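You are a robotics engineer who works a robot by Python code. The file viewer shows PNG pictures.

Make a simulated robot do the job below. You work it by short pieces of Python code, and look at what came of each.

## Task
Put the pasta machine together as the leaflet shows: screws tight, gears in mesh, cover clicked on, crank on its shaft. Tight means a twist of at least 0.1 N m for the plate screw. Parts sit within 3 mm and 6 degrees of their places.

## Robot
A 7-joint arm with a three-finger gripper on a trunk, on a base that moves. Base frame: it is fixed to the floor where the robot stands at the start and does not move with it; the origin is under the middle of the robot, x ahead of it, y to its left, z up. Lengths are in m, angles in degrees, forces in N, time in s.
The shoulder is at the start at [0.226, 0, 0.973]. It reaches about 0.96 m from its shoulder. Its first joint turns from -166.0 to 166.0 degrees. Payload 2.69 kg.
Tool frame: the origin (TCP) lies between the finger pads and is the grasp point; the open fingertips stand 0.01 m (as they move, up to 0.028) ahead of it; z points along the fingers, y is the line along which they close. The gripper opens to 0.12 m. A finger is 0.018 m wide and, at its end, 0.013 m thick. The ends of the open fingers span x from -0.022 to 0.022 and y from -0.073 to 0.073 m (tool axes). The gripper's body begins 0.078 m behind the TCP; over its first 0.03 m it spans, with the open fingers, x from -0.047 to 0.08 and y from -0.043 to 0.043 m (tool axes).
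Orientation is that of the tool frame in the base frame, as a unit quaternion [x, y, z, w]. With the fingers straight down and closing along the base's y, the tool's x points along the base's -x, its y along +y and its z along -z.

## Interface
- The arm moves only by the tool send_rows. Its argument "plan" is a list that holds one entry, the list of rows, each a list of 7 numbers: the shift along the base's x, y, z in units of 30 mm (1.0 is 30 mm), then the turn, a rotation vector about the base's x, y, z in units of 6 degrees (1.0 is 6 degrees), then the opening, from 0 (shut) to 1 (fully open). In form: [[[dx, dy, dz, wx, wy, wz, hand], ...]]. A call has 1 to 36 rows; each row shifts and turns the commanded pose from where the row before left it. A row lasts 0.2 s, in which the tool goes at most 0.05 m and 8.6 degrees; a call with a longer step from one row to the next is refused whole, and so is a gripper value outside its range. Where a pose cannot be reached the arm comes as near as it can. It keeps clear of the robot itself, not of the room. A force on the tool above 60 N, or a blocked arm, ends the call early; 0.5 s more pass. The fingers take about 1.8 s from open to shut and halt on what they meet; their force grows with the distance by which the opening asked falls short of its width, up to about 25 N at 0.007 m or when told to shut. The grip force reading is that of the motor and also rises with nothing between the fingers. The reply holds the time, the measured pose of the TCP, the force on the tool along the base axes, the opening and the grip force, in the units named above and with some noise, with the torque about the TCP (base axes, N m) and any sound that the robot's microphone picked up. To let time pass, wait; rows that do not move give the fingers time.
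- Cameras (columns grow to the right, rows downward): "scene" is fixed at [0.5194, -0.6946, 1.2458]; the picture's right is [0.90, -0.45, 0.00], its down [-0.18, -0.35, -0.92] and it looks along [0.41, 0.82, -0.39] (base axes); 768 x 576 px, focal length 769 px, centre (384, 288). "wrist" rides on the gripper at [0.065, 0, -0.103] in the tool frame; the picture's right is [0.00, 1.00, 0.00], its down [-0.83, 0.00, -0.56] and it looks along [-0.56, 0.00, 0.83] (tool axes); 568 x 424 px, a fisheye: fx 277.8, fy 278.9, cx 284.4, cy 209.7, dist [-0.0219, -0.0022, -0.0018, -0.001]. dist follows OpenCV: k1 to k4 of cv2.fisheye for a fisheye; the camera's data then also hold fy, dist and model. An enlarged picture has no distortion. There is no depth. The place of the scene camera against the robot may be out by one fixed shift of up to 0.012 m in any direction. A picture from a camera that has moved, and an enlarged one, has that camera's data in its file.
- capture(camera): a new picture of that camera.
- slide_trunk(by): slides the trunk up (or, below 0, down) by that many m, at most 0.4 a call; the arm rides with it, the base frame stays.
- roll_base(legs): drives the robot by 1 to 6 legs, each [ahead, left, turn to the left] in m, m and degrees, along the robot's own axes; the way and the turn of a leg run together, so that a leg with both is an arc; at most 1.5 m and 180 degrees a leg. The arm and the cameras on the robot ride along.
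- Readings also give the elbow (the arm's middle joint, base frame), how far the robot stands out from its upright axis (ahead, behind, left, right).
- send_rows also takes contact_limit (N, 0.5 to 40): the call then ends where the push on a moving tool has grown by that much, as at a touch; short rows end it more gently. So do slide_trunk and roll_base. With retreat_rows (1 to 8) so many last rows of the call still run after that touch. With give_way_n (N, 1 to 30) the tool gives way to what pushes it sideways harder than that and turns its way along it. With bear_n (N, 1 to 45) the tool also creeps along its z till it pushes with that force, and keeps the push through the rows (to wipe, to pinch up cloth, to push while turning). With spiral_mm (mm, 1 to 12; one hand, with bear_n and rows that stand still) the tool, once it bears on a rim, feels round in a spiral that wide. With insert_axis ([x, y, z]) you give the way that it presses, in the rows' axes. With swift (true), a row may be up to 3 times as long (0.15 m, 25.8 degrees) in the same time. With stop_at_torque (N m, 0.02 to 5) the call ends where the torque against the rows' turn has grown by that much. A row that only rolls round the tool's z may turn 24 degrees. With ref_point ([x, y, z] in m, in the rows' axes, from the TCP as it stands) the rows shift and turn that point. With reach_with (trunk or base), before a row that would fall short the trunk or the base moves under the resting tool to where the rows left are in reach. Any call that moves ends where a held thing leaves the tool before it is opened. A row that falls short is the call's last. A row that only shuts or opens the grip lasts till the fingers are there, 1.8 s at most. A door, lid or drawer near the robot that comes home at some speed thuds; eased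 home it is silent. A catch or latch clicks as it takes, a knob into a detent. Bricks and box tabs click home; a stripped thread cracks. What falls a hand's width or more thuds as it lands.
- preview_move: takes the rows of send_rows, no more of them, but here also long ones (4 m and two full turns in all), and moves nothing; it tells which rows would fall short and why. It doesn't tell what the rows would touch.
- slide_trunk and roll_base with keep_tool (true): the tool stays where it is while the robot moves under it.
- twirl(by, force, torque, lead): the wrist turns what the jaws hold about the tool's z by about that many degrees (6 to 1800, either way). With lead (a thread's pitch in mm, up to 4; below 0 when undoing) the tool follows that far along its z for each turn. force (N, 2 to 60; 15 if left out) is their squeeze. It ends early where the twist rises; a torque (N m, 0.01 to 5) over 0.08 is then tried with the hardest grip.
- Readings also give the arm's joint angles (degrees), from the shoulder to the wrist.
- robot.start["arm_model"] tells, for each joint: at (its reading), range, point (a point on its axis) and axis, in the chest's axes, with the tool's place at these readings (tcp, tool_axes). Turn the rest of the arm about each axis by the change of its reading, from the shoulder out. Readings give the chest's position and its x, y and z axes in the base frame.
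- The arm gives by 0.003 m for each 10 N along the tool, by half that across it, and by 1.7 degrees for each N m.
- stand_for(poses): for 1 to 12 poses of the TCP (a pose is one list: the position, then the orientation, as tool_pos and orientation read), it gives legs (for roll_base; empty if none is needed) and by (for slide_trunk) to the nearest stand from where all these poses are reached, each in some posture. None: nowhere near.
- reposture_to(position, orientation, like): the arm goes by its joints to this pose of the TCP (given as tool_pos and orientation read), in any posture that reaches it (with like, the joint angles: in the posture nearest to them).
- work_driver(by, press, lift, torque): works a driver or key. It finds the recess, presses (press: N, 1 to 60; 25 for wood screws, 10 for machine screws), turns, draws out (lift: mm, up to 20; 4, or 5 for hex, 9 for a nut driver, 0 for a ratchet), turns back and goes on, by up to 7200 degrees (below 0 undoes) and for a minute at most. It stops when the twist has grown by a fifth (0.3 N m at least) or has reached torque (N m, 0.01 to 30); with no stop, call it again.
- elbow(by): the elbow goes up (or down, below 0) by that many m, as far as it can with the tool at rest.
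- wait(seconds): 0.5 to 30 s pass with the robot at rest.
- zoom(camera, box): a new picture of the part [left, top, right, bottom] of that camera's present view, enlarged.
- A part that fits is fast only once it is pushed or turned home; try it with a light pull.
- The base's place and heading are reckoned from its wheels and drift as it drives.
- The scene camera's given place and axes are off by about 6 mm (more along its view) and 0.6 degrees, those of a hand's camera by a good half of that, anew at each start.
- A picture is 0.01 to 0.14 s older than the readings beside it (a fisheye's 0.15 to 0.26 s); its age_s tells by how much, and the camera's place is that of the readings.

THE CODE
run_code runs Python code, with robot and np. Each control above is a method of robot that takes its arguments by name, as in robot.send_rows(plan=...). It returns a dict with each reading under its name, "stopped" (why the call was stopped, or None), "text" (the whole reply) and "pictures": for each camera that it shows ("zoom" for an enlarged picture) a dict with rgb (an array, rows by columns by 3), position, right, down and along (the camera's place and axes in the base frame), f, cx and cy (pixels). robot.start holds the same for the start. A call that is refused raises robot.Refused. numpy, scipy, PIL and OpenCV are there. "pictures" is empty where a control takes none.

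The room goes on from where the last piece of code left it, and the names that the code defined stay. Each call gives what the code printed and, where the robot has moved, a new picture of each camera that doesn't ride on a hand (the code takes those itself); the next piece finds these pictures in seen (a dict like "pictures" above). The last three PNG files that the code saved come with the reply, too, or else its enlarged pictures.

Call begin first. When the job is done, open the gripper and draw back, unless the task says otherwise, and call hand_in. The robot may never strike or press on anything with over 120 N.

Request:
begin()

```text
The code runs in /workdir/runs/start0.
time_s: 0.0
tool_pos: [0.4704, 0.1641, 1.037]
orientation: [0.0, 1.0, 0.0, 0.0]
force: [0.0, 0.4, 1.0]
torque: [-0.02, 0.01, -0.01]
grip_width: 0.1198
finger_force: 0.0
joint angles: [-98.8, 107.4, 47.0, 120.4, -130.0, -114.2, -37.4]
elbow: [0.2015, 0.3365, 1.1047]
trunk travel left (down, up): [-0.55, 0.063]
robot x, y, heading: [0.0009, 0.0005, -0.1]
stands out: [0.521, 0.306, 0.413, 0.306]
chest position: [0.1262, -0.0005, 0.973]
chest axes: [[1.0, 0.0, 0.0], [0.0, 1.0, 0.0], [0.0, 0.0, 1.0]]
at 0 s; pictures: scene
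```

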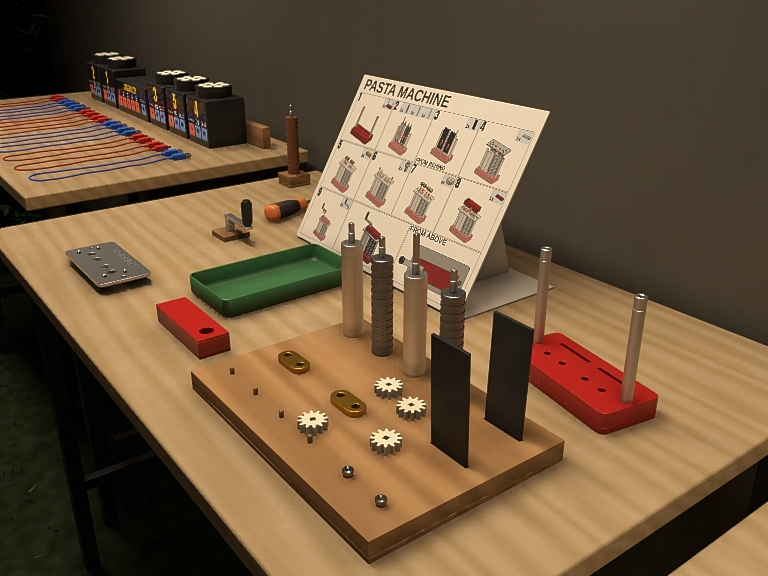

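```python
print(robot.start.keys())
print({k:v for k,v in robot.start.items() if k not in('pictures',)})
from PIL import Image
def sv(p,name):
    Image.fromarray(p['rgb']).save(name)
r=robot.zoom(camera='scene',box=[290,60,560,320]); sv(r['pictures']['zoom'],'z1.png'); print(r['pictures']['zoom']['rgb'].shape)
r=robot.zoom(camera='scene',box=[340,70,460,170]); sv(r['pictures']['zoom'],'z2.png')
r=robot.capture(camera='wrist'); sv(r['pictures']['wrist'],'w.png')
print({k:v for k,v in r['pictures']['wrist'].items() if k!='rgb'})
```

```text
dict_keys(['stopped', 'text', 'time_s', 'tool_pos', 'orientation', 'force', 'torque', 'grip_width', 'finger_force', 'joint angles', 'elbow', 'trunk travel left (down, up)', 'robot x, y, heading', 'stands out', 'chest position', 'chest axes', 'pictures', 'arm_model'])
{'stopped': None, 'text': 'time_s: 0.0\ntool_pos: [0.4704, 0.1641, 1.037]\norientation: [0.0, 1.0, 0.0, 0.0]\nforce: [0.0, 0.4, 1.0]\ntorque: [-0.02, 0.01, -0.01]\ngrip_width: 0.1198\nfinger_force: 0.0\njoint angles: [-98.8, 107.4, 47.0, 120.4, -130.0, -114.2, -37.4]\nelbow: [0.2015, 0.3365, 1.1047]\ntrunk travel left (down, up): [-0.55, 0.063]\nrobot x, y, heading: [0.0009, 0.0005, -0.1]\nstands out: [0.521, 0.306, 0.413, 0.306]\nchest position: [0.1262, -0.0005, 0.973]\nchest axes: [[1.0, 0.0, 0.0], [0.0, 1.0, 0.0], [0.0, 0.0, 1.0]]', 'time_s': 0.0, 'tool_pos': [0.4704, 0.1641, 1.037], 'orientation': [0.0, 1.0, 0.0, 0.0], 'force': [0.0, 0.4, 1.0], 'torque': [-0.02, 0.01, -0.01], 'grip_width': 0.1198, 'finger_force': 0.0, 'joint angles': [-98.8, 107.4, 47.0, 120.4, -130.0, -114.2, -37.4], 'elbow': [0.2015, 0.3365, 1.1047], 'trunk travel left (down, up)': [-0.55, 0.063], 'robot x, y, heading': [0.0009, 0.0005, -0.1], 'stands out': [0.521, 0.306, 0.413, 0.306], 'chest position':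 [0.1262, -0.0005, 0.973], 'chest axes': [[1.0, 0.0, 0.0], [0.0, 1.0, 0.0], [0.0, 0.0, 1.0]], 'arm_model': {'at': [-98.85, 107.43, 47.04, 120.39, -130.04, -114.16, -37.35], 'range': [[-164.0, 164.0], [-66.0, 124.0], [-147.0, 147.0], [2.0, 147.0], [-164.0, 164.0], [-115.0, 115.0], [-172.0, 172.0]], 'point': [[0.1, 0.0, 0.1], [0.1, 0.0, 0.0], [0.0842, 0.1018, 0.0323], [0.0738, 0.3362, 0.1308], [0.1663, 0.2996, 0.1986], [0.3438, 0.164, 0.2989], [0.3438, 0.164, 0.2289]], 'axis': [[0.0, 0.0, -1.0], [0.9881, 0.1538, 0.0], [-0.1467, 0.9427, 0.2995], [0.6397, 0.3214, -0.6982], [0.7251, -0.5537, 0.4094], [-0.6068, -0.7949, -0.0004], [0.0003, 0.0003, -1.0]], 'slides': [False, False, False, False, False, False, False], 'tcp': [0.3439, 0.1641, 0.0635], 'tool_axes': [[-1.0, 0.0001, -0.0003], [0.0001, 1.0, 0.0003], [0.0003, 0.0003, -1.0]]}}
(576, 768, 3)
{'position': array([0.4059, 0.1638, 1.1397]), 'right': array([-0.0065,  1.    , -0.001 ]), 'down': array([0.8309, 0.006 , 0.5564]), 'along': array([ 0.5564,  0.0028, -0.8309]), 'f': 277.8, 'cx': 284.4, 'cy': 209.7, 'fy': 278.9, 'dist': array([-0.0219, -0.0022, -0.0018, -0.001 ]), 'model': 'fisheye', 'age_s': 0.205}
at 0 s; pictures: z1.png, z2.png, w.png
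```

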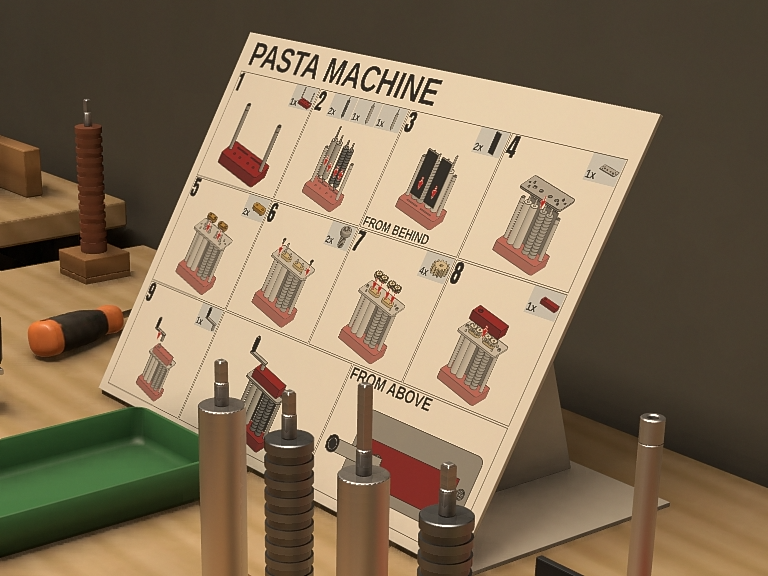

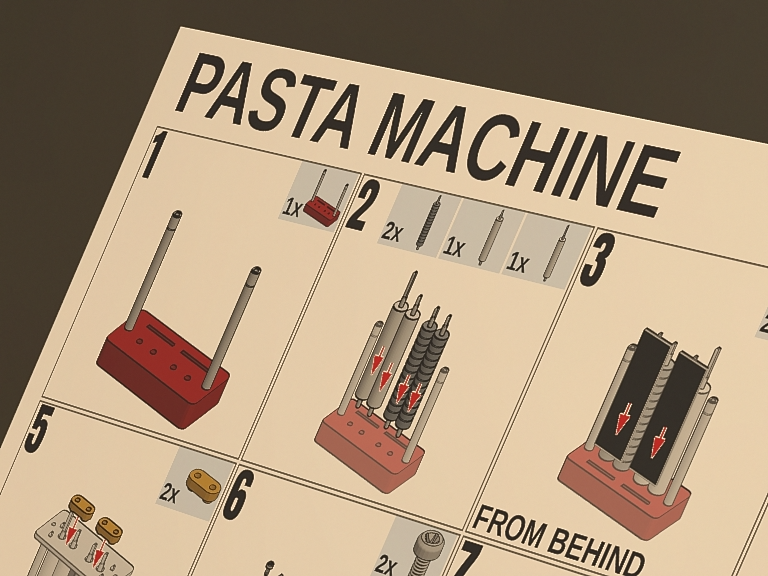

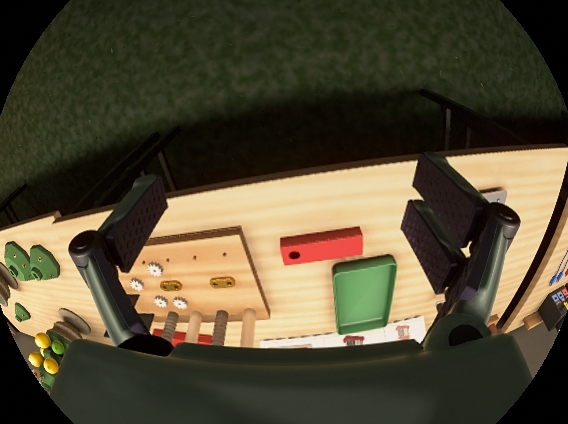

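```python
def zs(box,name,cam='scene'):
    r=robot.zoom(camera=cam,box=box); sv(r['pictures']['zoom'],name); return r['pictures']['zoom']
zs([380,90,480,165],'z1.png')
zs([450,115,550,190],'z2.png')
zs([315,135,415,210],'z3.png')
```

```text
at 0 s; pictures: z1.png, z2.png, z3.png
```

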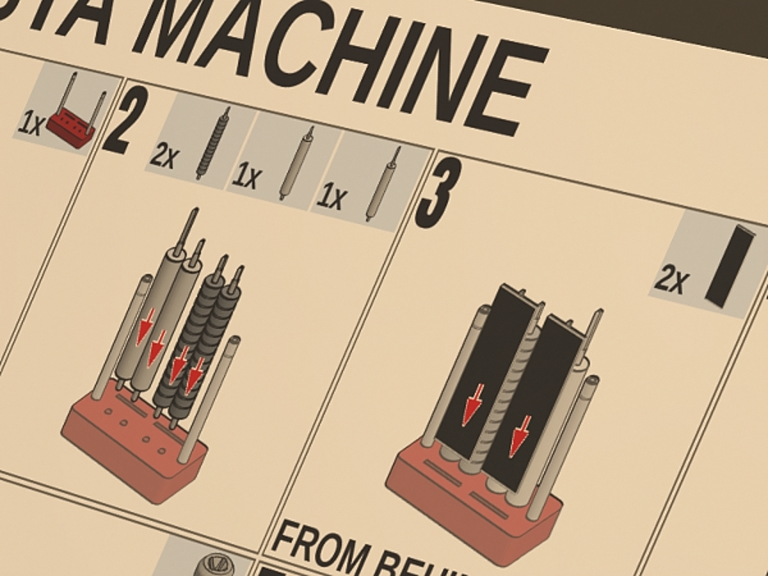

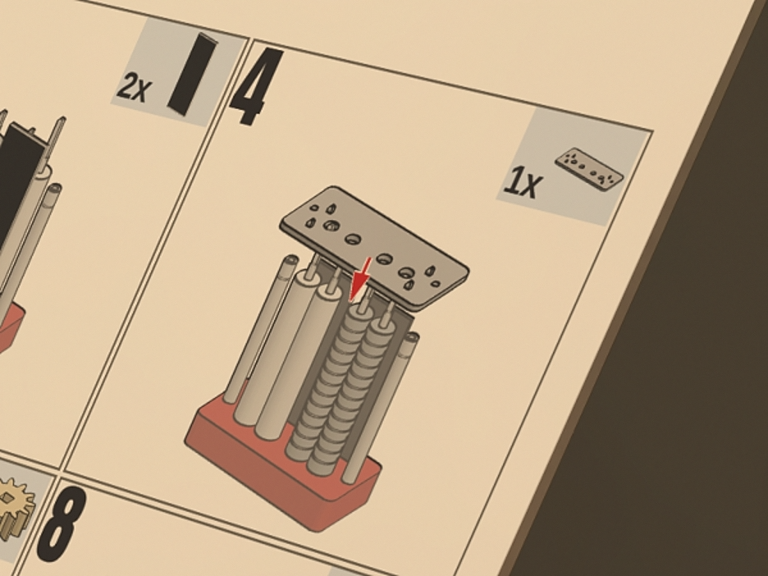

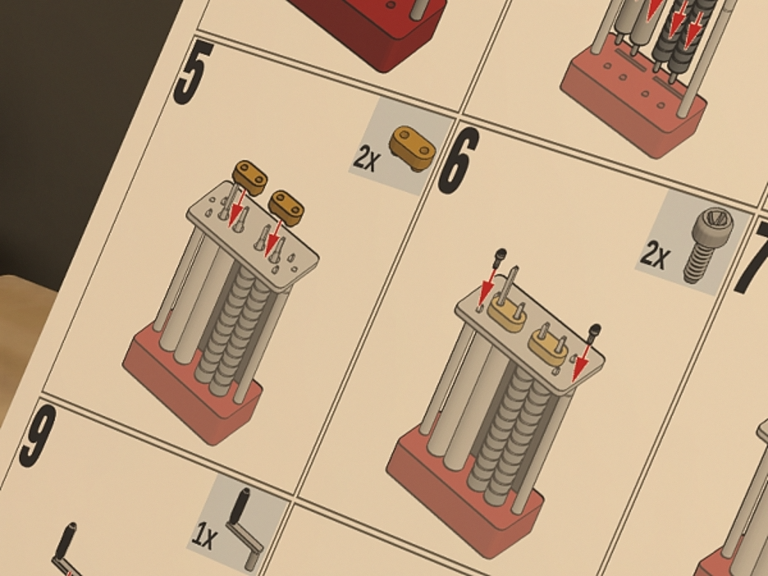

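```python
zs([390,160,515,254],'z1.png')
zs([295,185,400,264],'z2.png')
zs([380,215,500,305],'z3.png')
```

```text
at 0 s; pictures: z1.png, z2.png, z3.png
```

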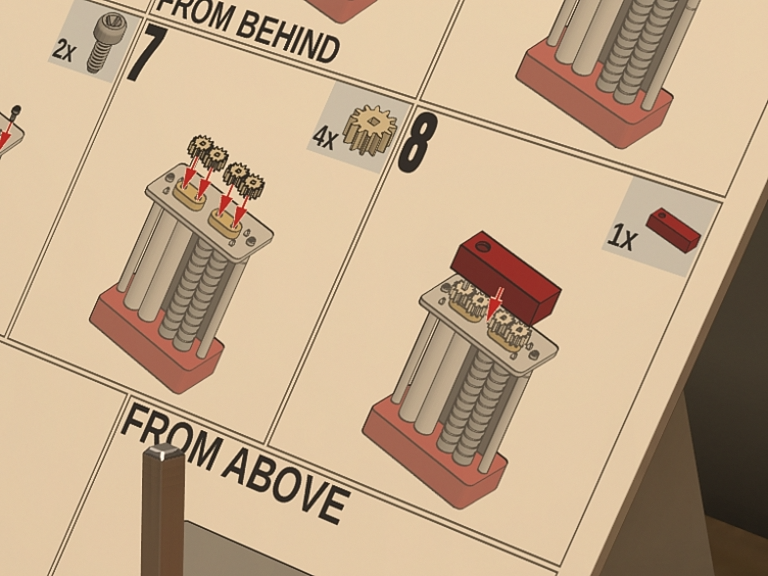

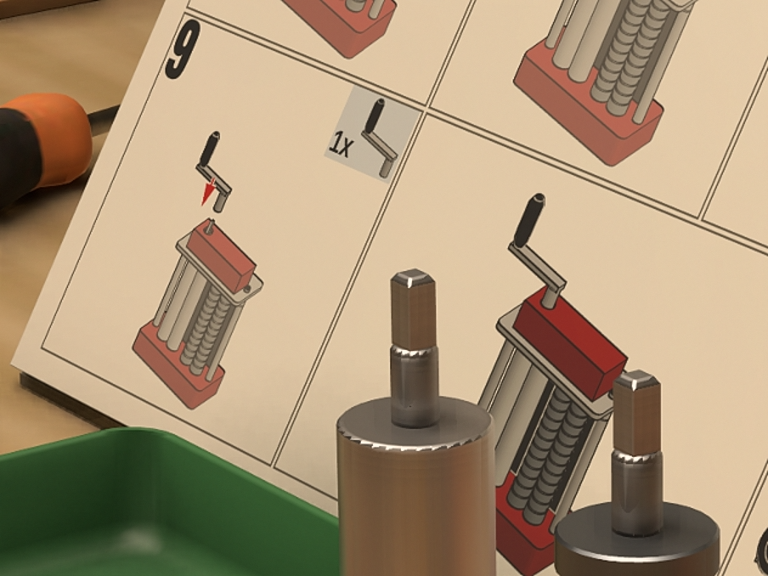

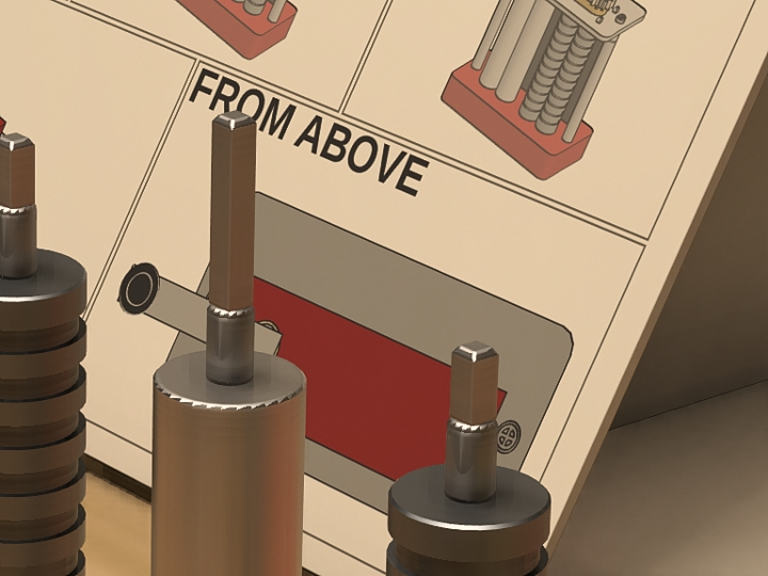

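```python
zs([50,180,270,345],'z1.png')
zs([190,90,370,225],'z2.png')
zs([480,230,700,440],'z3.png')
```

```text
at 0 s; pictures: z1.png, z2.png, z3.png
```

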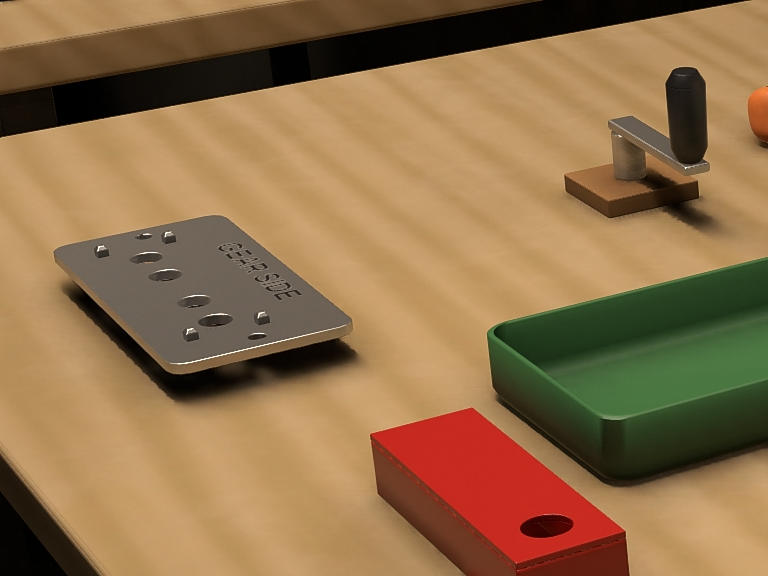

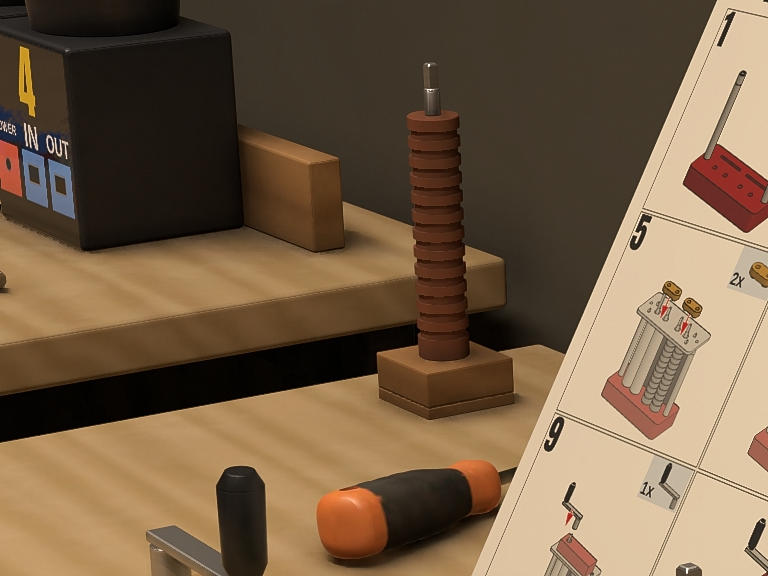

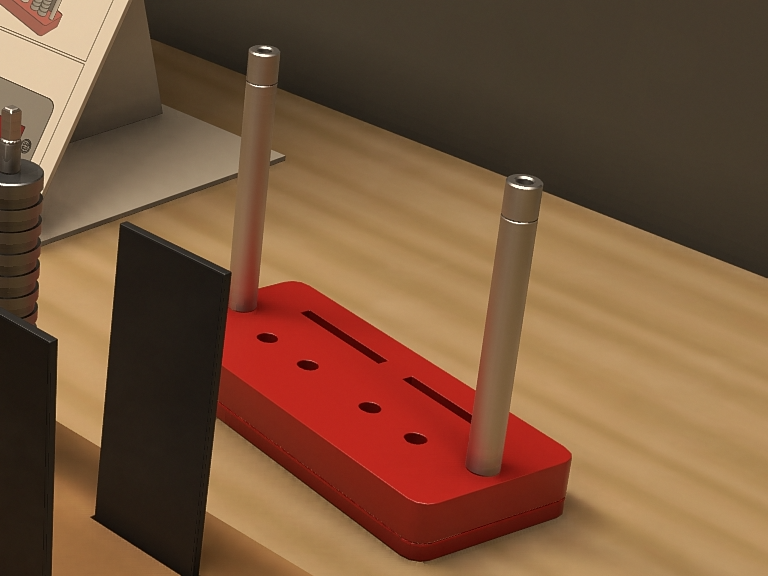

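```python
zs([260,340,440,475],'z1.png')
zs([320,210,540,385],'z2.png')
zs([300,420,440,525],'z3.png')
```

```text
at 0 s; pictures: z1.png, z2.png, z3.png
```

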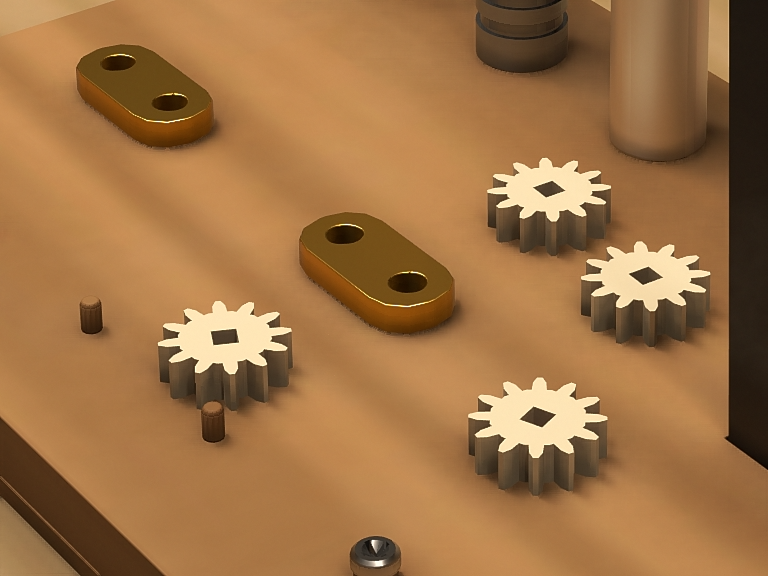

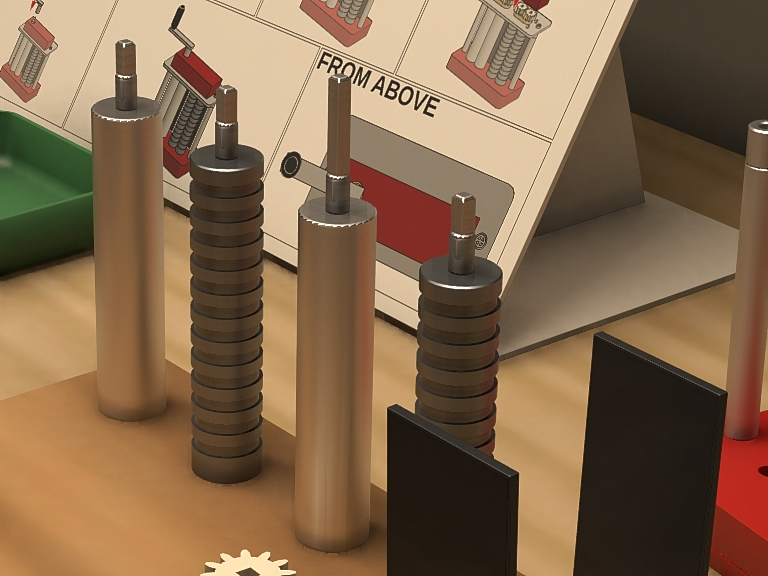

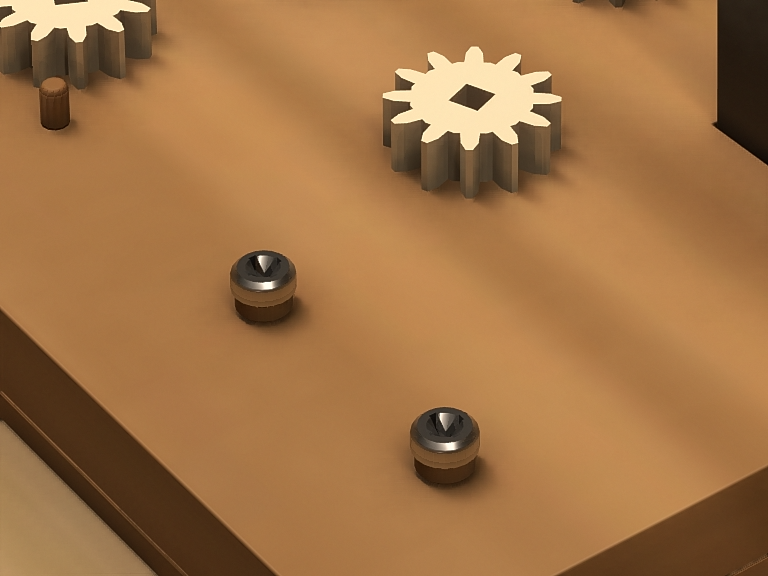

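```python
import cv2, json
from scipy.spatial.transform import Rotation as Rot
np.set_printoptions(precision=4,suppress=True,linewidth=160)
def ray(p,u,v):
    if p.get('model')=='fisheye':
        K=np.array([[p['f'],0,p['cx']],[0,p['fy'],p['cy']],[0,0,1.]])
        xd=(u-p['cx'])/p['f']; yd=(v-p['cy'])/p['fy']
        td=np.hypot(xd,yd); k=p['dist']; t=td
        for _ in range(20):
            t=td/(1+k[0]*t**2+k[1]*t**4+k[2]*t**6+k[3]*t**8)
        s=np.sin(t)/max(td,1e-12)
        d=np.array([xd*s,yd*s,np.cos(t)])
    else:
        d=np.array([(u-p['cx'])/p['f'],(v-p['cy'])/p.get('fy',p['f']),1.])
    w=d[0]*np.array(p['right'])+d[1]*np.array(p['down'])+d[2]*np.array(p['along'])
    return np.array(p['position']),w/np.linalg.norm(w)
def proj(p,X):
    X=np.asarray(X,float); d=X-np.array(p['position'])
    x=d@np.array(p['right']);y=d@np.array(p['down']);z=d@np.array(p['along'])
    if p.get('model')=='fisheye':
        r=np.hypot(x,y); t=np.arctan2(r,z);k=p['dist']
        td=t*(1+k[0]*t**2+k[1]*t**4+k[2]*t**6+k[3]*t**8)
        return np.stack([p['cx']+p['f']*td*x/r,p['cy']+p['fy']*td*y/r],-1)
    return np.stack([p['cx']+p['f']*x/z,p['cy']+p.get('fy',p['f'])*y/z],-1)
def onz(p,u,v,z):
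    o,d=ray(p,u,v); return o+d*(z-o[2])/d[2]
def tri(*obs):
    A=np.zeros((3,3));b=np.zeros(3);R=[]
    for p,u,v in obs:
        o,d=ray(p,u,v);M=np.eye(3)-np.outer(d,d);A+=M;b+=M@o;R.append((o,M))
    X=np.linalg.solve(A,b)
    return X,[round(float(np.linalg.norm(M@(X-o)))*1000,2) for o,M in R]
S0=robot.start['pictures']['scene']; W0=robot.capture(camera='wrist')['pictures']['wrist']
print({k:v for k,v in S0.items() if k!='rgb'})
print('cover hole',tri((S0,206,331),(W0,294,255)))
print('board corner',tri((S0,191,372),(W0,240,227)))
print('bearing',tri((S0,293,359),(W0,222,282)))
for n,uv,z in [('base',(590,370),0.78),('screw',(380,498),0.79),('plate',(108,264),0.77),('crank',(230,235),0.77),('driver',(285,210),0.77)]:
    print(n,[onz(S0,*uv,zz) for zz in (0.76,0.8)])
```

```text
{'position': array([ 0.5194, -0.6946,  1.2458]), 'right': array([ 0.8954, -0.4453,  0.    ]), 'down': array([-0.1755, -0.353 , -0.919 ]), 'along': array([ 0.4092,  0.8229, -0.3942]), 'f': 769.4, 'cx': 384.0, 'cy': 288.0, 'age_s': 0.028}
cover hole (array([0.7061, 0.1803, 0.8168]), [1.57, 1.57])
board corner (array([0.6638, 0.0977, 0.8069]), [2.43, 2.43])
bearing (array([0.7747, 0.0554, 0.8195]), [0.16, 0.16])
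base [array([ 1.1415, -0.0371,  0.76  ]), array([ 1.0903, -0.0913,  0.8   ])]
screw [array([ 0.788 , -0.1457,  0.76  ]), array([ 0.7659, -0.1909,  0.8   ])]
plate [array([0.6436, 0.626 , 0.76  ]), array([0.6334, 0.5172, 0.8   ])]
crank [array([0.8748, 0.6801, 0.76  ]), array([0.8455, 0.5669, 0.8   ])]
driver [array([1.0225, 0.7836, 0.76  ]), array([0.9811, 0.6619, 0.8   ])]
at 0 s; pictures: none, as the robot has not moved
```

```python
import time
last=robot.wait(seconds=0.5)
def st(r=None):
    r=r or last
    print('pos',np.array(r['tool_pos']),'q',r['orientation'],'F',r['force'],'T',r['torque'],'w',r['grip_width'],'ff',r['finger_force'],'stop',r['stopped'])
for uv in [(0,229),(190,374),(270,574),(768,448),(768,330),(555,255),(305,172)]:
    print(uv,onz(S0,*uv,0.785))
for uv in [(560,148),(420,163),(290,177),(175,194),(70,213)]:
    print(uv,onz(W0,*uv,0.785))
for uv in [(420,92),(178,128),(160,135)]:
    print('leg foot',onz(W0,*uv,0))
print(last['text'])
im=Image.fromarray(W0['rgb']).rotate(180).resize((1136,848),Image.LANCZOS); im.save('w.png')
print(robot.stand_for(poses=[[1.08,-0.1,1.0,0,1,0,0],[1.08,-0.1,0.85,0,1,0,0],[0.77,-0.18,0.82,0,1,0,0],[0.64,0.56,0.8,0,1,0,0],[0.86,0.6,0.82,0,1,0,0]])['text'])
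```

```text
(0, 229) [0.4849 0.8316 0.785 ]
(190, 374) [0.6713 0.136  0.785 ]
(270, 574) [ 0.6517 -0.2201  0.785 ]
(768, 448) [ 1.1646 -0.2795  0.785 ]
(768, 330) [ 1.3972 -0.0917  0.785 ]
(555, 255) [1.3191 0.2653 0.785 ]
(305, 172) [1.139 0.967 0.785]
(560, 148) [0.4845 0.7407 0.785 ]
(420, 163) [0.5572 0.3696 0.785 ]
(290, 177) [0.5873 0.1726 0.785 ]
(175, 194) [ 0.6151 -0.0067  0.785 ]
(70, 213) [ 0.6544 -0.2651  0.785 ]
leg foot [0.5478 0.7566 0.    ]
leg foot [ 0.7373 -0.308  -0.    ]
leg foot [ 0.7636 -0.404   0.    ]
time_s: 0.5
tool_pos: [0.4704, 0.164, 1.037]
orientation: [0.0, 1.0, 0.0, 0.0]
force: [-0.1, -0.6, -0.3]
mean force: [0.35, -0.32, -0.32]
torque: [-0.01, 0.01, -0.02]
grip_width: 0.1198
finger_force: 0.1
joint angles: [-98.8, 107.4, 47.0, 120.4, -130.0, -114.2, -37.3]
elbow: [0.2015, 0.3365, 1.1047]
trunk travel left (down, up): [-0.55, 0.063]
robot x, y, heading: [0.0009, 0.0005, -0.1]
stands out: [0.521, 0.306, 0.413, 0.306]
chest position: [0.1262, -0.0005, 0.973]
chest axes: [[1.0, 0.0, 0.0], [0.0, 1.0, 0.0], [0.0, 0.0, 1.0]]
legs: [[0.375, 0.075, 0.0]]
by: 0.0
at 1 s; pictures: scene, w.png
```

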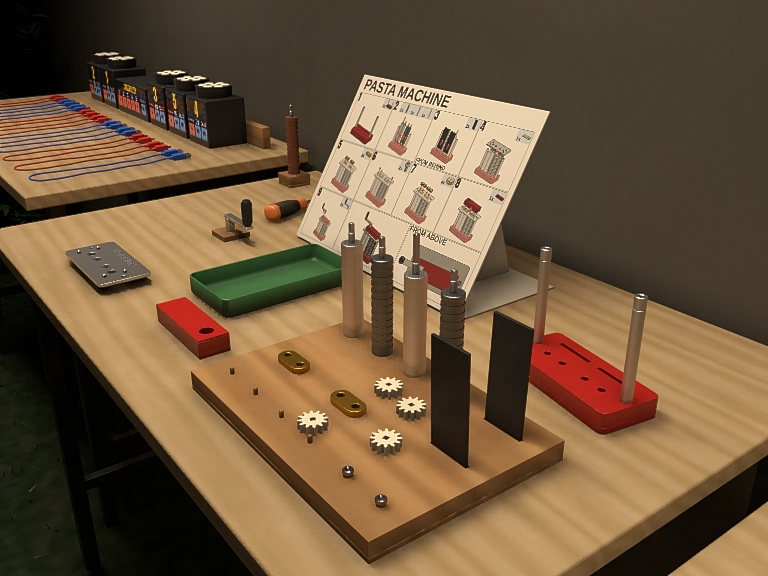

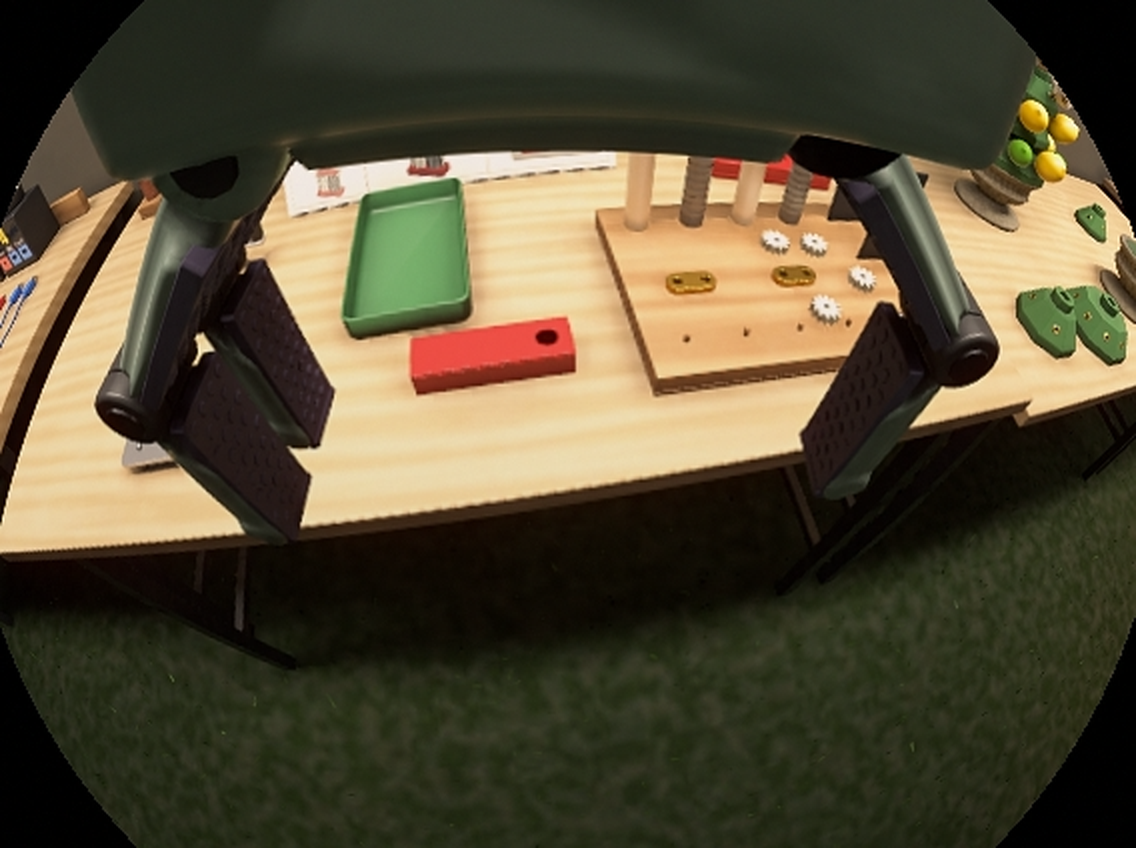

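```python
LOG=[]
def upd(r):
    global last
    last=r; LOG.append({k:v for k,v in r.items() if k not in('pictures',)}); return r
HAND=[1.0]
def pose(r=None):
    r=r or last
    return np.array(r['tool_pos'],float),Rot.from_quat(r['orientation'])
def Rdown(yaw):
    # yaw 0: tool x along -x, y along +y
    return Rot.from_euler('z',yaw,degrees=True)*Rot.from_quat([0,1,0,0])
def rows_to(p0,R0,p1,R1,hand,step=0.03,astep=7.0,minn=1):
    dp=np.asarray(p1,float)-p0; rv=np.degrees((R1*R0.inv()).as_rotvec())
    n=max(minn,int(np.ceil(np.linalg.norm(dp)/step)),int(np.ceil(np.linalg.norm(rv)/astep)))
    return [[*(dp/n/0.03).tolist(),*(rv/n/6).tolist(),float(hand)] for _ in range(n)]
r=upd(robot.send_rows(plan=[[[0,0,1,0,0,0,1]]*2])); st(); print(r['text'])
r=upd(robot.roll_base(legs=[[0,0,9.6],[0.283,-0.01,0]])); print(r['text'])
W=robot.capture(camera='wrist')['pictures']['wrist']
Image.fromarray(W['rgb']).rotate(180).resize((1136,848),Image.LANCZOS).save('w.png')
```

```text
pos [0.4693 0.1637 1.0695] q [0.0, 1.0, 0.0, 0.0] F [0.8, -0.5, 0.2] T [0.01, 0.02, -0.01] w 0.1198 ff 0.1 stop None
time_s: 1.4
tool_pos: [0.4693, 0.1637, 1.0695]
orientation: [0.0, 1.0, 0.0, 0.0]
force: [0.8, -0.5, 0.2]
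torque: [0.01, 0.02, -0.01]
grip_width: 0.1198
finger_force: 0.1
joint angles: [-99.1, 111.5, 45.3, 115.6, -132.9, -115.6, -35.6]
elbow: [0.2002, 0.327, 1.1282]
out of reach, approached as far as the arm can: row 2 (row 2: the arm would meet the robot's body; short by 0.027 m and 0.0 degrees)
joints allow a turn about the tool's z of: [200.0, 0.0]
trunk travel left (down, up): [-0.55, 0.063]
robot x, y, heading: [0.0009, 0.0005, -0.1]
stands out: [0.521, 0.306, 0.403, 0.306]
chest position: [0.1261, -0.0005, 0.9726]
chest axes: [[1.0, 0.0, 0.0001], [0.0, 1.0, 0.0], [-0.0001, 0.0, 1.0]]
time_s: 4.2
tool_pos: [0.7158, 0.2776, 1.0694]
orientation: [-0.083, 0.997, 0.0, 0.0]
force: [-0.4, 0.1, -0.4]
torque: [0.0, 0.01, 0.01]
grip_width: 0.1198
finger_force: 0.0
joint angles: [-99.1, 111.4, 45.3, 115.6, -132.8, -115.6, -35.6]
elbow: [0.4221, 0.3926, 1.127]
trunk travel left (down, up): [-0.55, 0.064]
robot x, y, heading: [0.2787, 0.0396, 9.8]
stands out: [0.521, 0.306, 0.403, 0.306]
chest position: [0.4042, 0.059, 0.974]
chest axes: [[0.9863, 0.1652, -0.0002], [-0.1652, 0.9863, -0.0001], [0.0002, 0.0001, 1.0]]
at 4 s; pictures: scene, w.png
```

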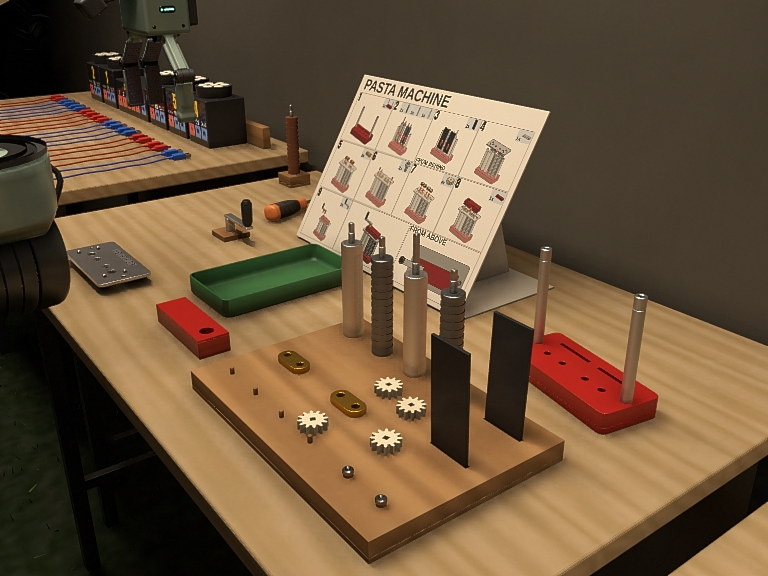

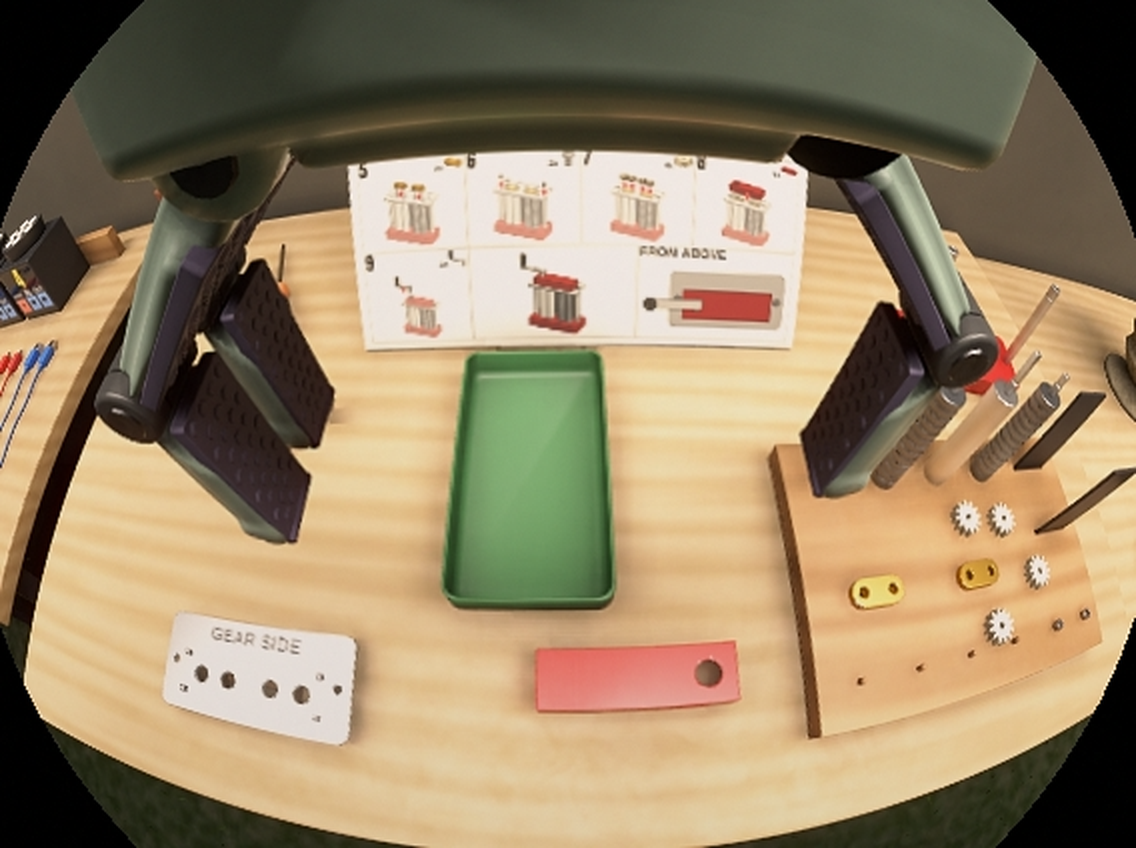

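```python
def wz(box,name=None,rot=True):
    p=robot.zoom(camera='wrist',box=[float(b) for b in box])['pictures']['zoom']
    if name:
        im=Image.fromarray(p['rgb']); 
        if rot: im=im.rotate(180)
        im.save(name)
    return p
p=wz([160,240,330,330],'z1.png'); print({k:v for k,v in p.items() if k!='rgb'},p['rgb'].shape)
p=wz([385,40,500,130],'z2.png')
p=zs([100,0,220,130],'z3.png');print({k:v for k,v in p.items() if k!='rgb'},p['rgb'].shape)
```

```text
{'position': array([0.6525, 0.2651, 1.1726]), 'right': array([-0.1706,  0.9853,  0.0018]), 'down': array([0.8191, 0.1408, 0.556 ]), 'along': array([ 0.5476,  0.0963, -0.8312]), 'f': 811.6, 'cx': 423.6, 'cy': 35.3, 'age_s': 0.203} (568, 568, 3)
{'position': array([ 0.5194, -0.6946,  1.2458]), 'right': array([ 0.8954, -0.4453,  0.    ]), 'down': array([-0.1755, -0.353 , -0.919 ]), 'along': array([ 0.4092,  0.8229, -0.3942]), 'f': 3409.0, 'cx': 1376.5, 'cy': 1276.1, 'age_s': 0.026} (576, 768, 3)
at 4 s; pictures: z1.png, z2.png, z3.png
```

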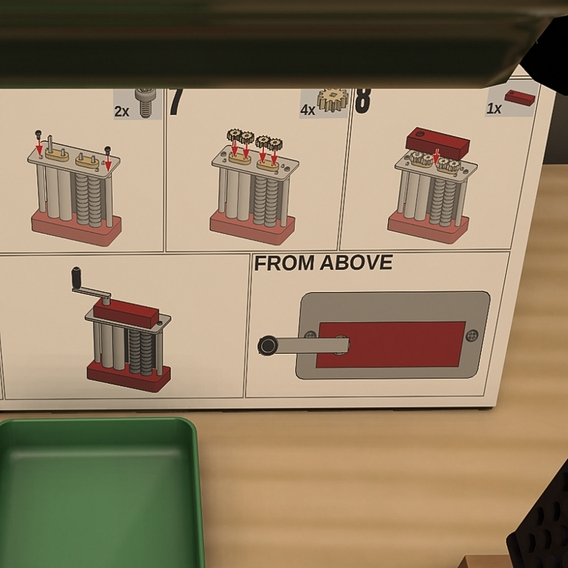

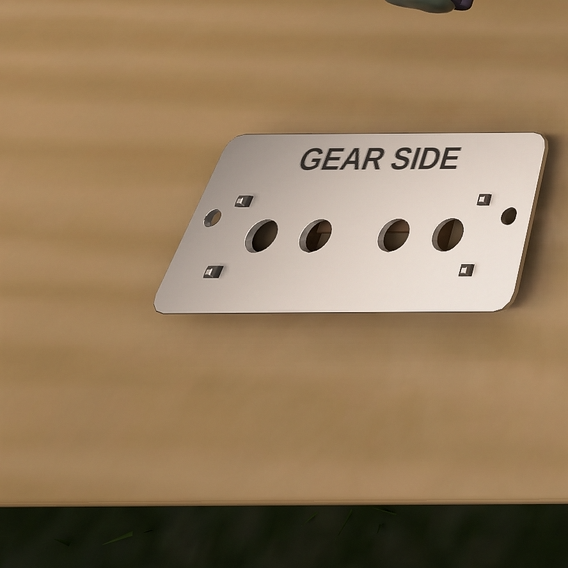

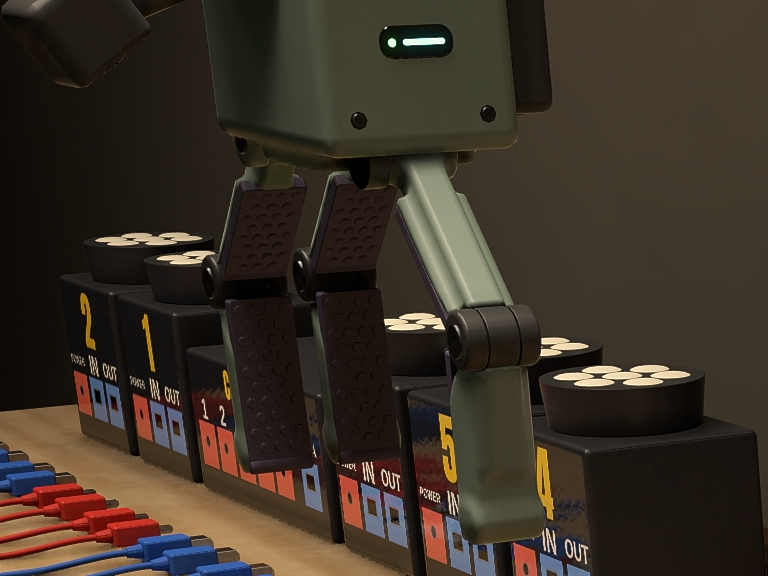

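```python
TY=9.5
U=np.array([np.cos(np.radians(TY)),np.sin(np.radians(TY)),0]);V=np.array([-U[1],U[0],0]);Z=np.array([0,0,1.])
def brief(r):
    keep=[l for l in r['text'].split('\n') if not l.startswith(('time_s','tool_pos','orientation','force:','torque','grip_width','finger_force','elbow','trunk travel','robot x','stands out','chest','joint angles','joints allow'))]
    p,R=pose(r)
    print('t',r['time_s'],'pos',p,'yaw %.1f'%yaw_of(R),'F',r['force'],'T',r['torque'],'w',r['grip_width'],'ff',r['finger_force'],'|',' ; '.join(keep))
def yaw_of(R):
    y=R.apply([0,1,0]); return np.degrees(np.arctan2(-y[0],y[1]))
def send(rows,quiet=False,**kw):
    r=upd(robot.send_rows(plan=[rows],**kw)); HAND[0]=rows[-1][6]
    if not quiet or r['stopped'] or 'short' in r['text']: brief(r)
    return r
def goto(p,R=None,hand=None,step=0.03,astep=7.0,fix=1,quiet=False,**kw):
    hand=HAND[0] if hand is None else hand
    p0,R0=pose(); R=R0 if R is None else (Rdown(R) if np.isscalar(R) else R)
    rows=rows_to(p0,R0,p,R,hand,step,astep)
    for i in range(0,len(rows),36):
        r=send(rows[i:i+36],quiet=True,**kw)
        if r['stopped'] or 'short' in r['text']: return r
    for k in range(fix):
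        p0,R0=pose()
        if np.linalg.norm(p0-p)>0.0004 or np.degrees((R*R0.inv()).magnitude())>0.25:
            r=send(rows_to(p0,R0,p,R,hand),quiet=True,**kw)
    if not quiet: brief(r)
    return r
def wc(name=None,scale=2):
    r=robot.capture(camera='wrist'); p=r['pictures']['wrist']; p['tool']=pose()
    if name: Image.fromarray(p['rgb']).rotate(180).resize((568*scale,424*scale),Image.LANCZOS).save(name)
    return p
r=upd(robot.slide_trunk(by=0.05)); print(r['text'])
goto([0.82,0.0,1.08],TY,fix=0); print(last['text'])
goto([0.85,-0.07,1.06],TY); print(last['joint angles'])
W=wc('w.png')
r=robot.capture(camera='wrist'); print(r.keys(), r['text'])
```

```text
time_s: 5.5
tool_pos: [0.7149, 0.2773, 1.1201]
orientation: [-0.083, 0.997, 0.0, 0.0]
force: [0.1, -0.1, 0.2]
torque: [0.01, -0.01, 0.01]
grip_width: 0.1198
finger_force: 0.1
joint angles: [-99.1, 111.6, 45.2, 115.4, -132.9, -115.7, -35.5]
elbow: [0.4215, 0.3927, 1.1782]
trunk travel left (down, up): [-0.6, 0.014]
robot x, y, heading: [0.2842, 0.0343, 9.3]
stands out: [0.521, 0.306, 0.403, 0.306]
chest position: [0.4043, 0.0583, 1.0219]
chest axes: [[0.9863, 0.1652, -0.0001], [-0.1652, 0.9863, 0.0], [0.0001, 0.0, 1.0]]
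t 7.9 pos [ 0.8203 -0.0006  1.0782] yaw 9.4 F [-0.6, 0.6, 0.5] T [-0.03, -0.04, 0.04] w 0.1198 ff 0.1 | 
time_s: 7.9
tool_pos: [0.8203, -0.0006, 1.0782]
orientation: [-0.082, 0.997, 0.002, -0.001]
force: [-0.6, 0.6, 0.5]
torque: [-0.03, -0.04, 0.04]
grip_width: 0.1198
finger_force: 0.1
joint angles: [-48.3, 118.3, 56.3, 116.6, -131.3, -103.3, -81.9]
elbow: [0.692, 0.3195, 1.2132]
joints allow a turn about the tool's z of: [260.0, -90.0]
trunk travel left (down, up): [-0.6, 0.014]
robot x, y, heading: [0.2841, 0.0343, 9.3]
stands out: [0.574, 0.306, 0.306, 0.306]
chest position: [0.4035, 0.0584, 1.0226]
chest axes: [[0.9863, 0.1653, 0.0002], [-0.1653, 0.9863, 0.0], [-0.0002, 0.0, 1.0]]
t 9.5 pos [ 0.8503 -0.0688  1.0598] yaw 9.4 F [-0.5, 0.1, 0.5] T [0.0, -0.01, -0.03] w 0.1198 ff 0.1 | 
[-32.8, 115.5, 62.1, 111.4, -124.4, -103.4, -89.2]
dict_keys(['stopped', 'text', 'taken', 'pictures']) taken
at 9 s; pictures: scene, w.png
```

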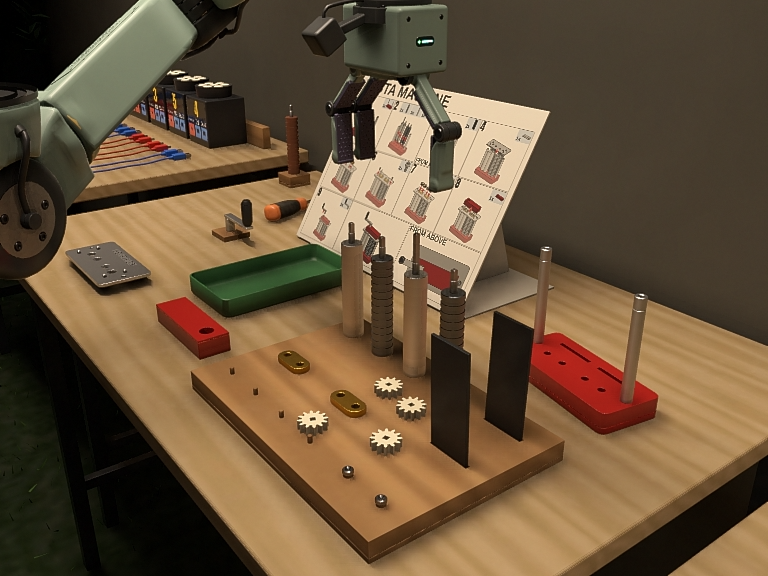

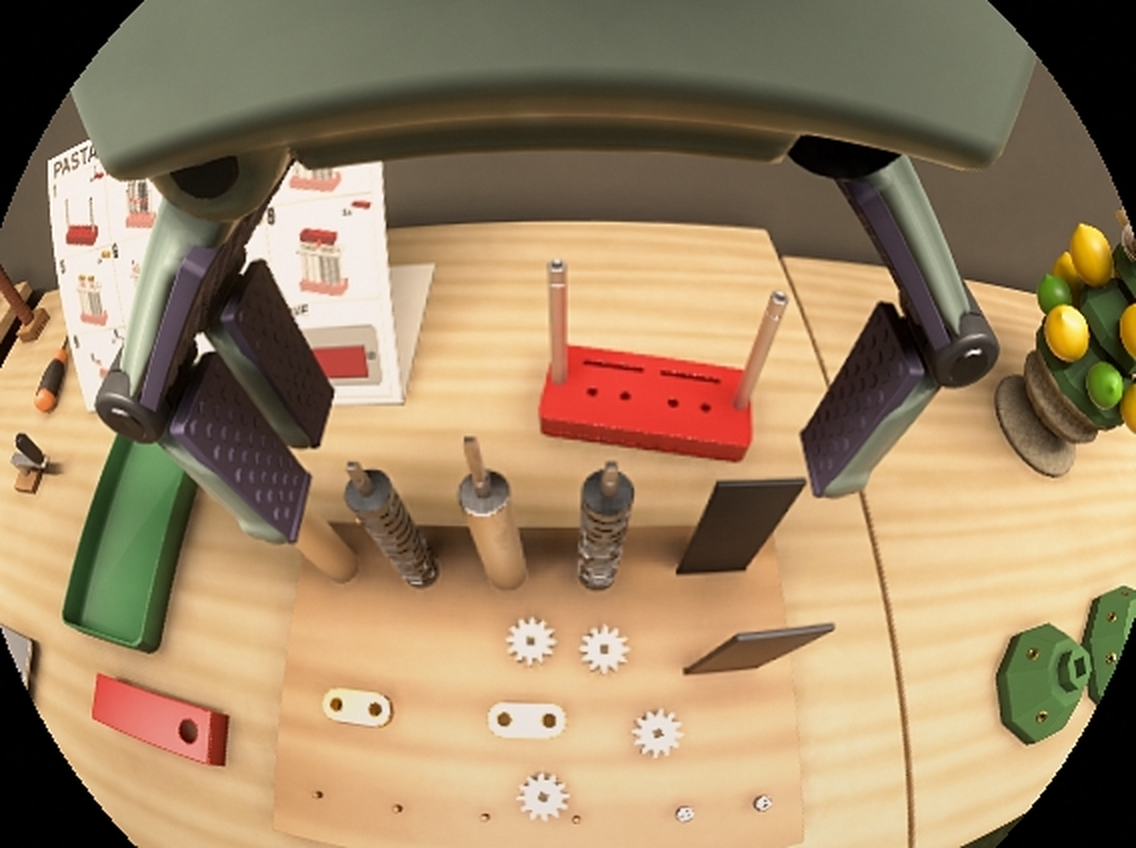

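```python
from PIL import ImageDraw
CAL={'wrist':(np.zeros(3),np.zeros(3)),'scene':(np.zeros(3),np.zeros(3))}  # (dpos in cam axes, rotvec in cam axes)
def corr(p,cal=None):
    q=dict(p); raw=p.get('raw') or {k:np.array(p[k],float) for k in('position','right','down','along')}
    dp,dr=cal if cal is not None else CAL[p['cam']]
    M=np.stack([raw['right'],raw['down'],raw['along']],1)
    u_,_,vt=np.linalg.svd(M); M=u_@vt
    M2=M@Rot.from_rotvec(dr).as_matrix()
    q['raw']=raw;q['position']=raw['position']+M@dp;q['right'],q['down'],q['along']=M2.T
    return q
def cap(cam):
    p=robot.capture(camera=cam)['pictures'][cam]; p['cam']=cam; p['tool']=pose(); return corr(p)
def zoomb(cam,box):
    p=robot.zoom(camera=cam,box=[float(b) for b in box])['pictures']['zoom']; p['cam']=cam;p['tool']=pose(); return corr(p)
def look(cam,X,size,full=None):
    full=full or cap(cam)
    X=np.asarray(X,float); c=proj(full,X); d=np.linalg.norm(X-full['position'])
    h=size/2/d*full['f']; H,Wd=full['rgb'].shape[:2]
    hy=h; hx=h*(4/3 if cam=='scene' else 1)
    box=[max(0,c[0]-hx),max(0,c[1]-hy),min(Wd,c[0]+hx),min(H,c[1]+hy)]
    return zoomb(cam,box)
def ortho(p,C,size,res=0.0001,yaw=TY,sy=None):
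    # picture up = forward (yaw), picture left = left
    a=np.radians(yaw);u=np.array([np.cos(a),np.sin(a),0]);v=np.array([-u[1],u[0],0])
    n=int(round(size/res));m=int(round((sy or size)/res))
    jj,ii=np.meshgrid(np.arange(n),np.arange(m))
    X=np.asarray(C)+(-(jj-(n-1)/2)*res)[...,None]*v+(-(ii-(m-1)/2)*res)[...,None]*u
    uv=proj(p,X)-0.5
    img=cv2.remap(p['rgb'],uv[...,0].astype(np.float32),uv[...,1].astype(np.float32),cv2.INTER_CUBIC)
    back=lambda j,i:np.asarray(C)-(j-(n-1)/2)*res*v-(i-(m-1)/2)*res*u
    return img,back
def tile(imgs,name,cols=3):
    h=max(i.shape[0] for i in imgs);w=max(i.shape[1] for i in imgs)
    rows=(len(imgs)+cols-1)//cols;cols=min(cols,len(imgs))
    o=np.zeros((rows*h,cols*w,3),np.uint8)
    for k,i in enumerate(imgs): o[k//cols*h:k//cols*h+i.shape[0],k%cols*w:k%cols*w+i.shape[1]]=i
    Image.fromarray(o).save(name)
S0['cam']='scene'
Wf=cap('wrist')
def w2(x,y): return (568-x/2,424-y/2)
F={}
for n,s,w in [('g1',(388.5,384.3),(530,640)),('g2',(411,404.5),(604,648)),('g3',(386,437.5),(657,733)),('g4',(313,419),(543,797)),
              ('h1',(547,353),(592,392)),('h2',(559,363.5),(625,396)),('h3',(584.5,378.5),(673,403)),('h4',(601.5,390),(705,407)),
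              ('p1',(546,248),(557,264)),('p2',(641,295.5),(780,297))]:
    F[n],e=tri((S0,*s),(Wf,*w2(*w)));print(n,F[n],e)
t=time.time()
ims=[]
for n in ['g1','g2','g3','g4','h1','h2','h3','h4']:
    p=look('wrist',F[n],0.05,Wf); ims.append(ortho(p,F[n],0.04,0.000125)[0])
print(time.time()-t)
tile(ims,'z1.png',4)
```

```text
g1 [ 0.8527 -0.0437  0.8184] [3.75, 3.75]
g2 [ 0.8556 -0.0898  0.8177] [3.66, 3.66]
g3 [ 0.8063 -0.1301  0.8159] [3.59, 3.59]
g4 [ 0.755  -0.0692  0.8158] [4.5, 4.5]
h1 [ 1.0562 -0.0535  0.8132] [0.89, 0.89]
h2 [ 1.0551 -0.0795  0.8131] [2.42, 2.42]
h3 [ 1.0584 -0.1188  0.8115] [0.81, 0.81]
h4 [ 1.0601 -0.1453  0.8102] [0.86, 0.86]
p1 [ 1.062  -0.0258  0.9356] [0.36, 0.36]
p2 [ 1.0677 -0.1734  0.9319] [0.92, 0.92]
11.975359678268433
at 9 s; pictures: z1.png
```

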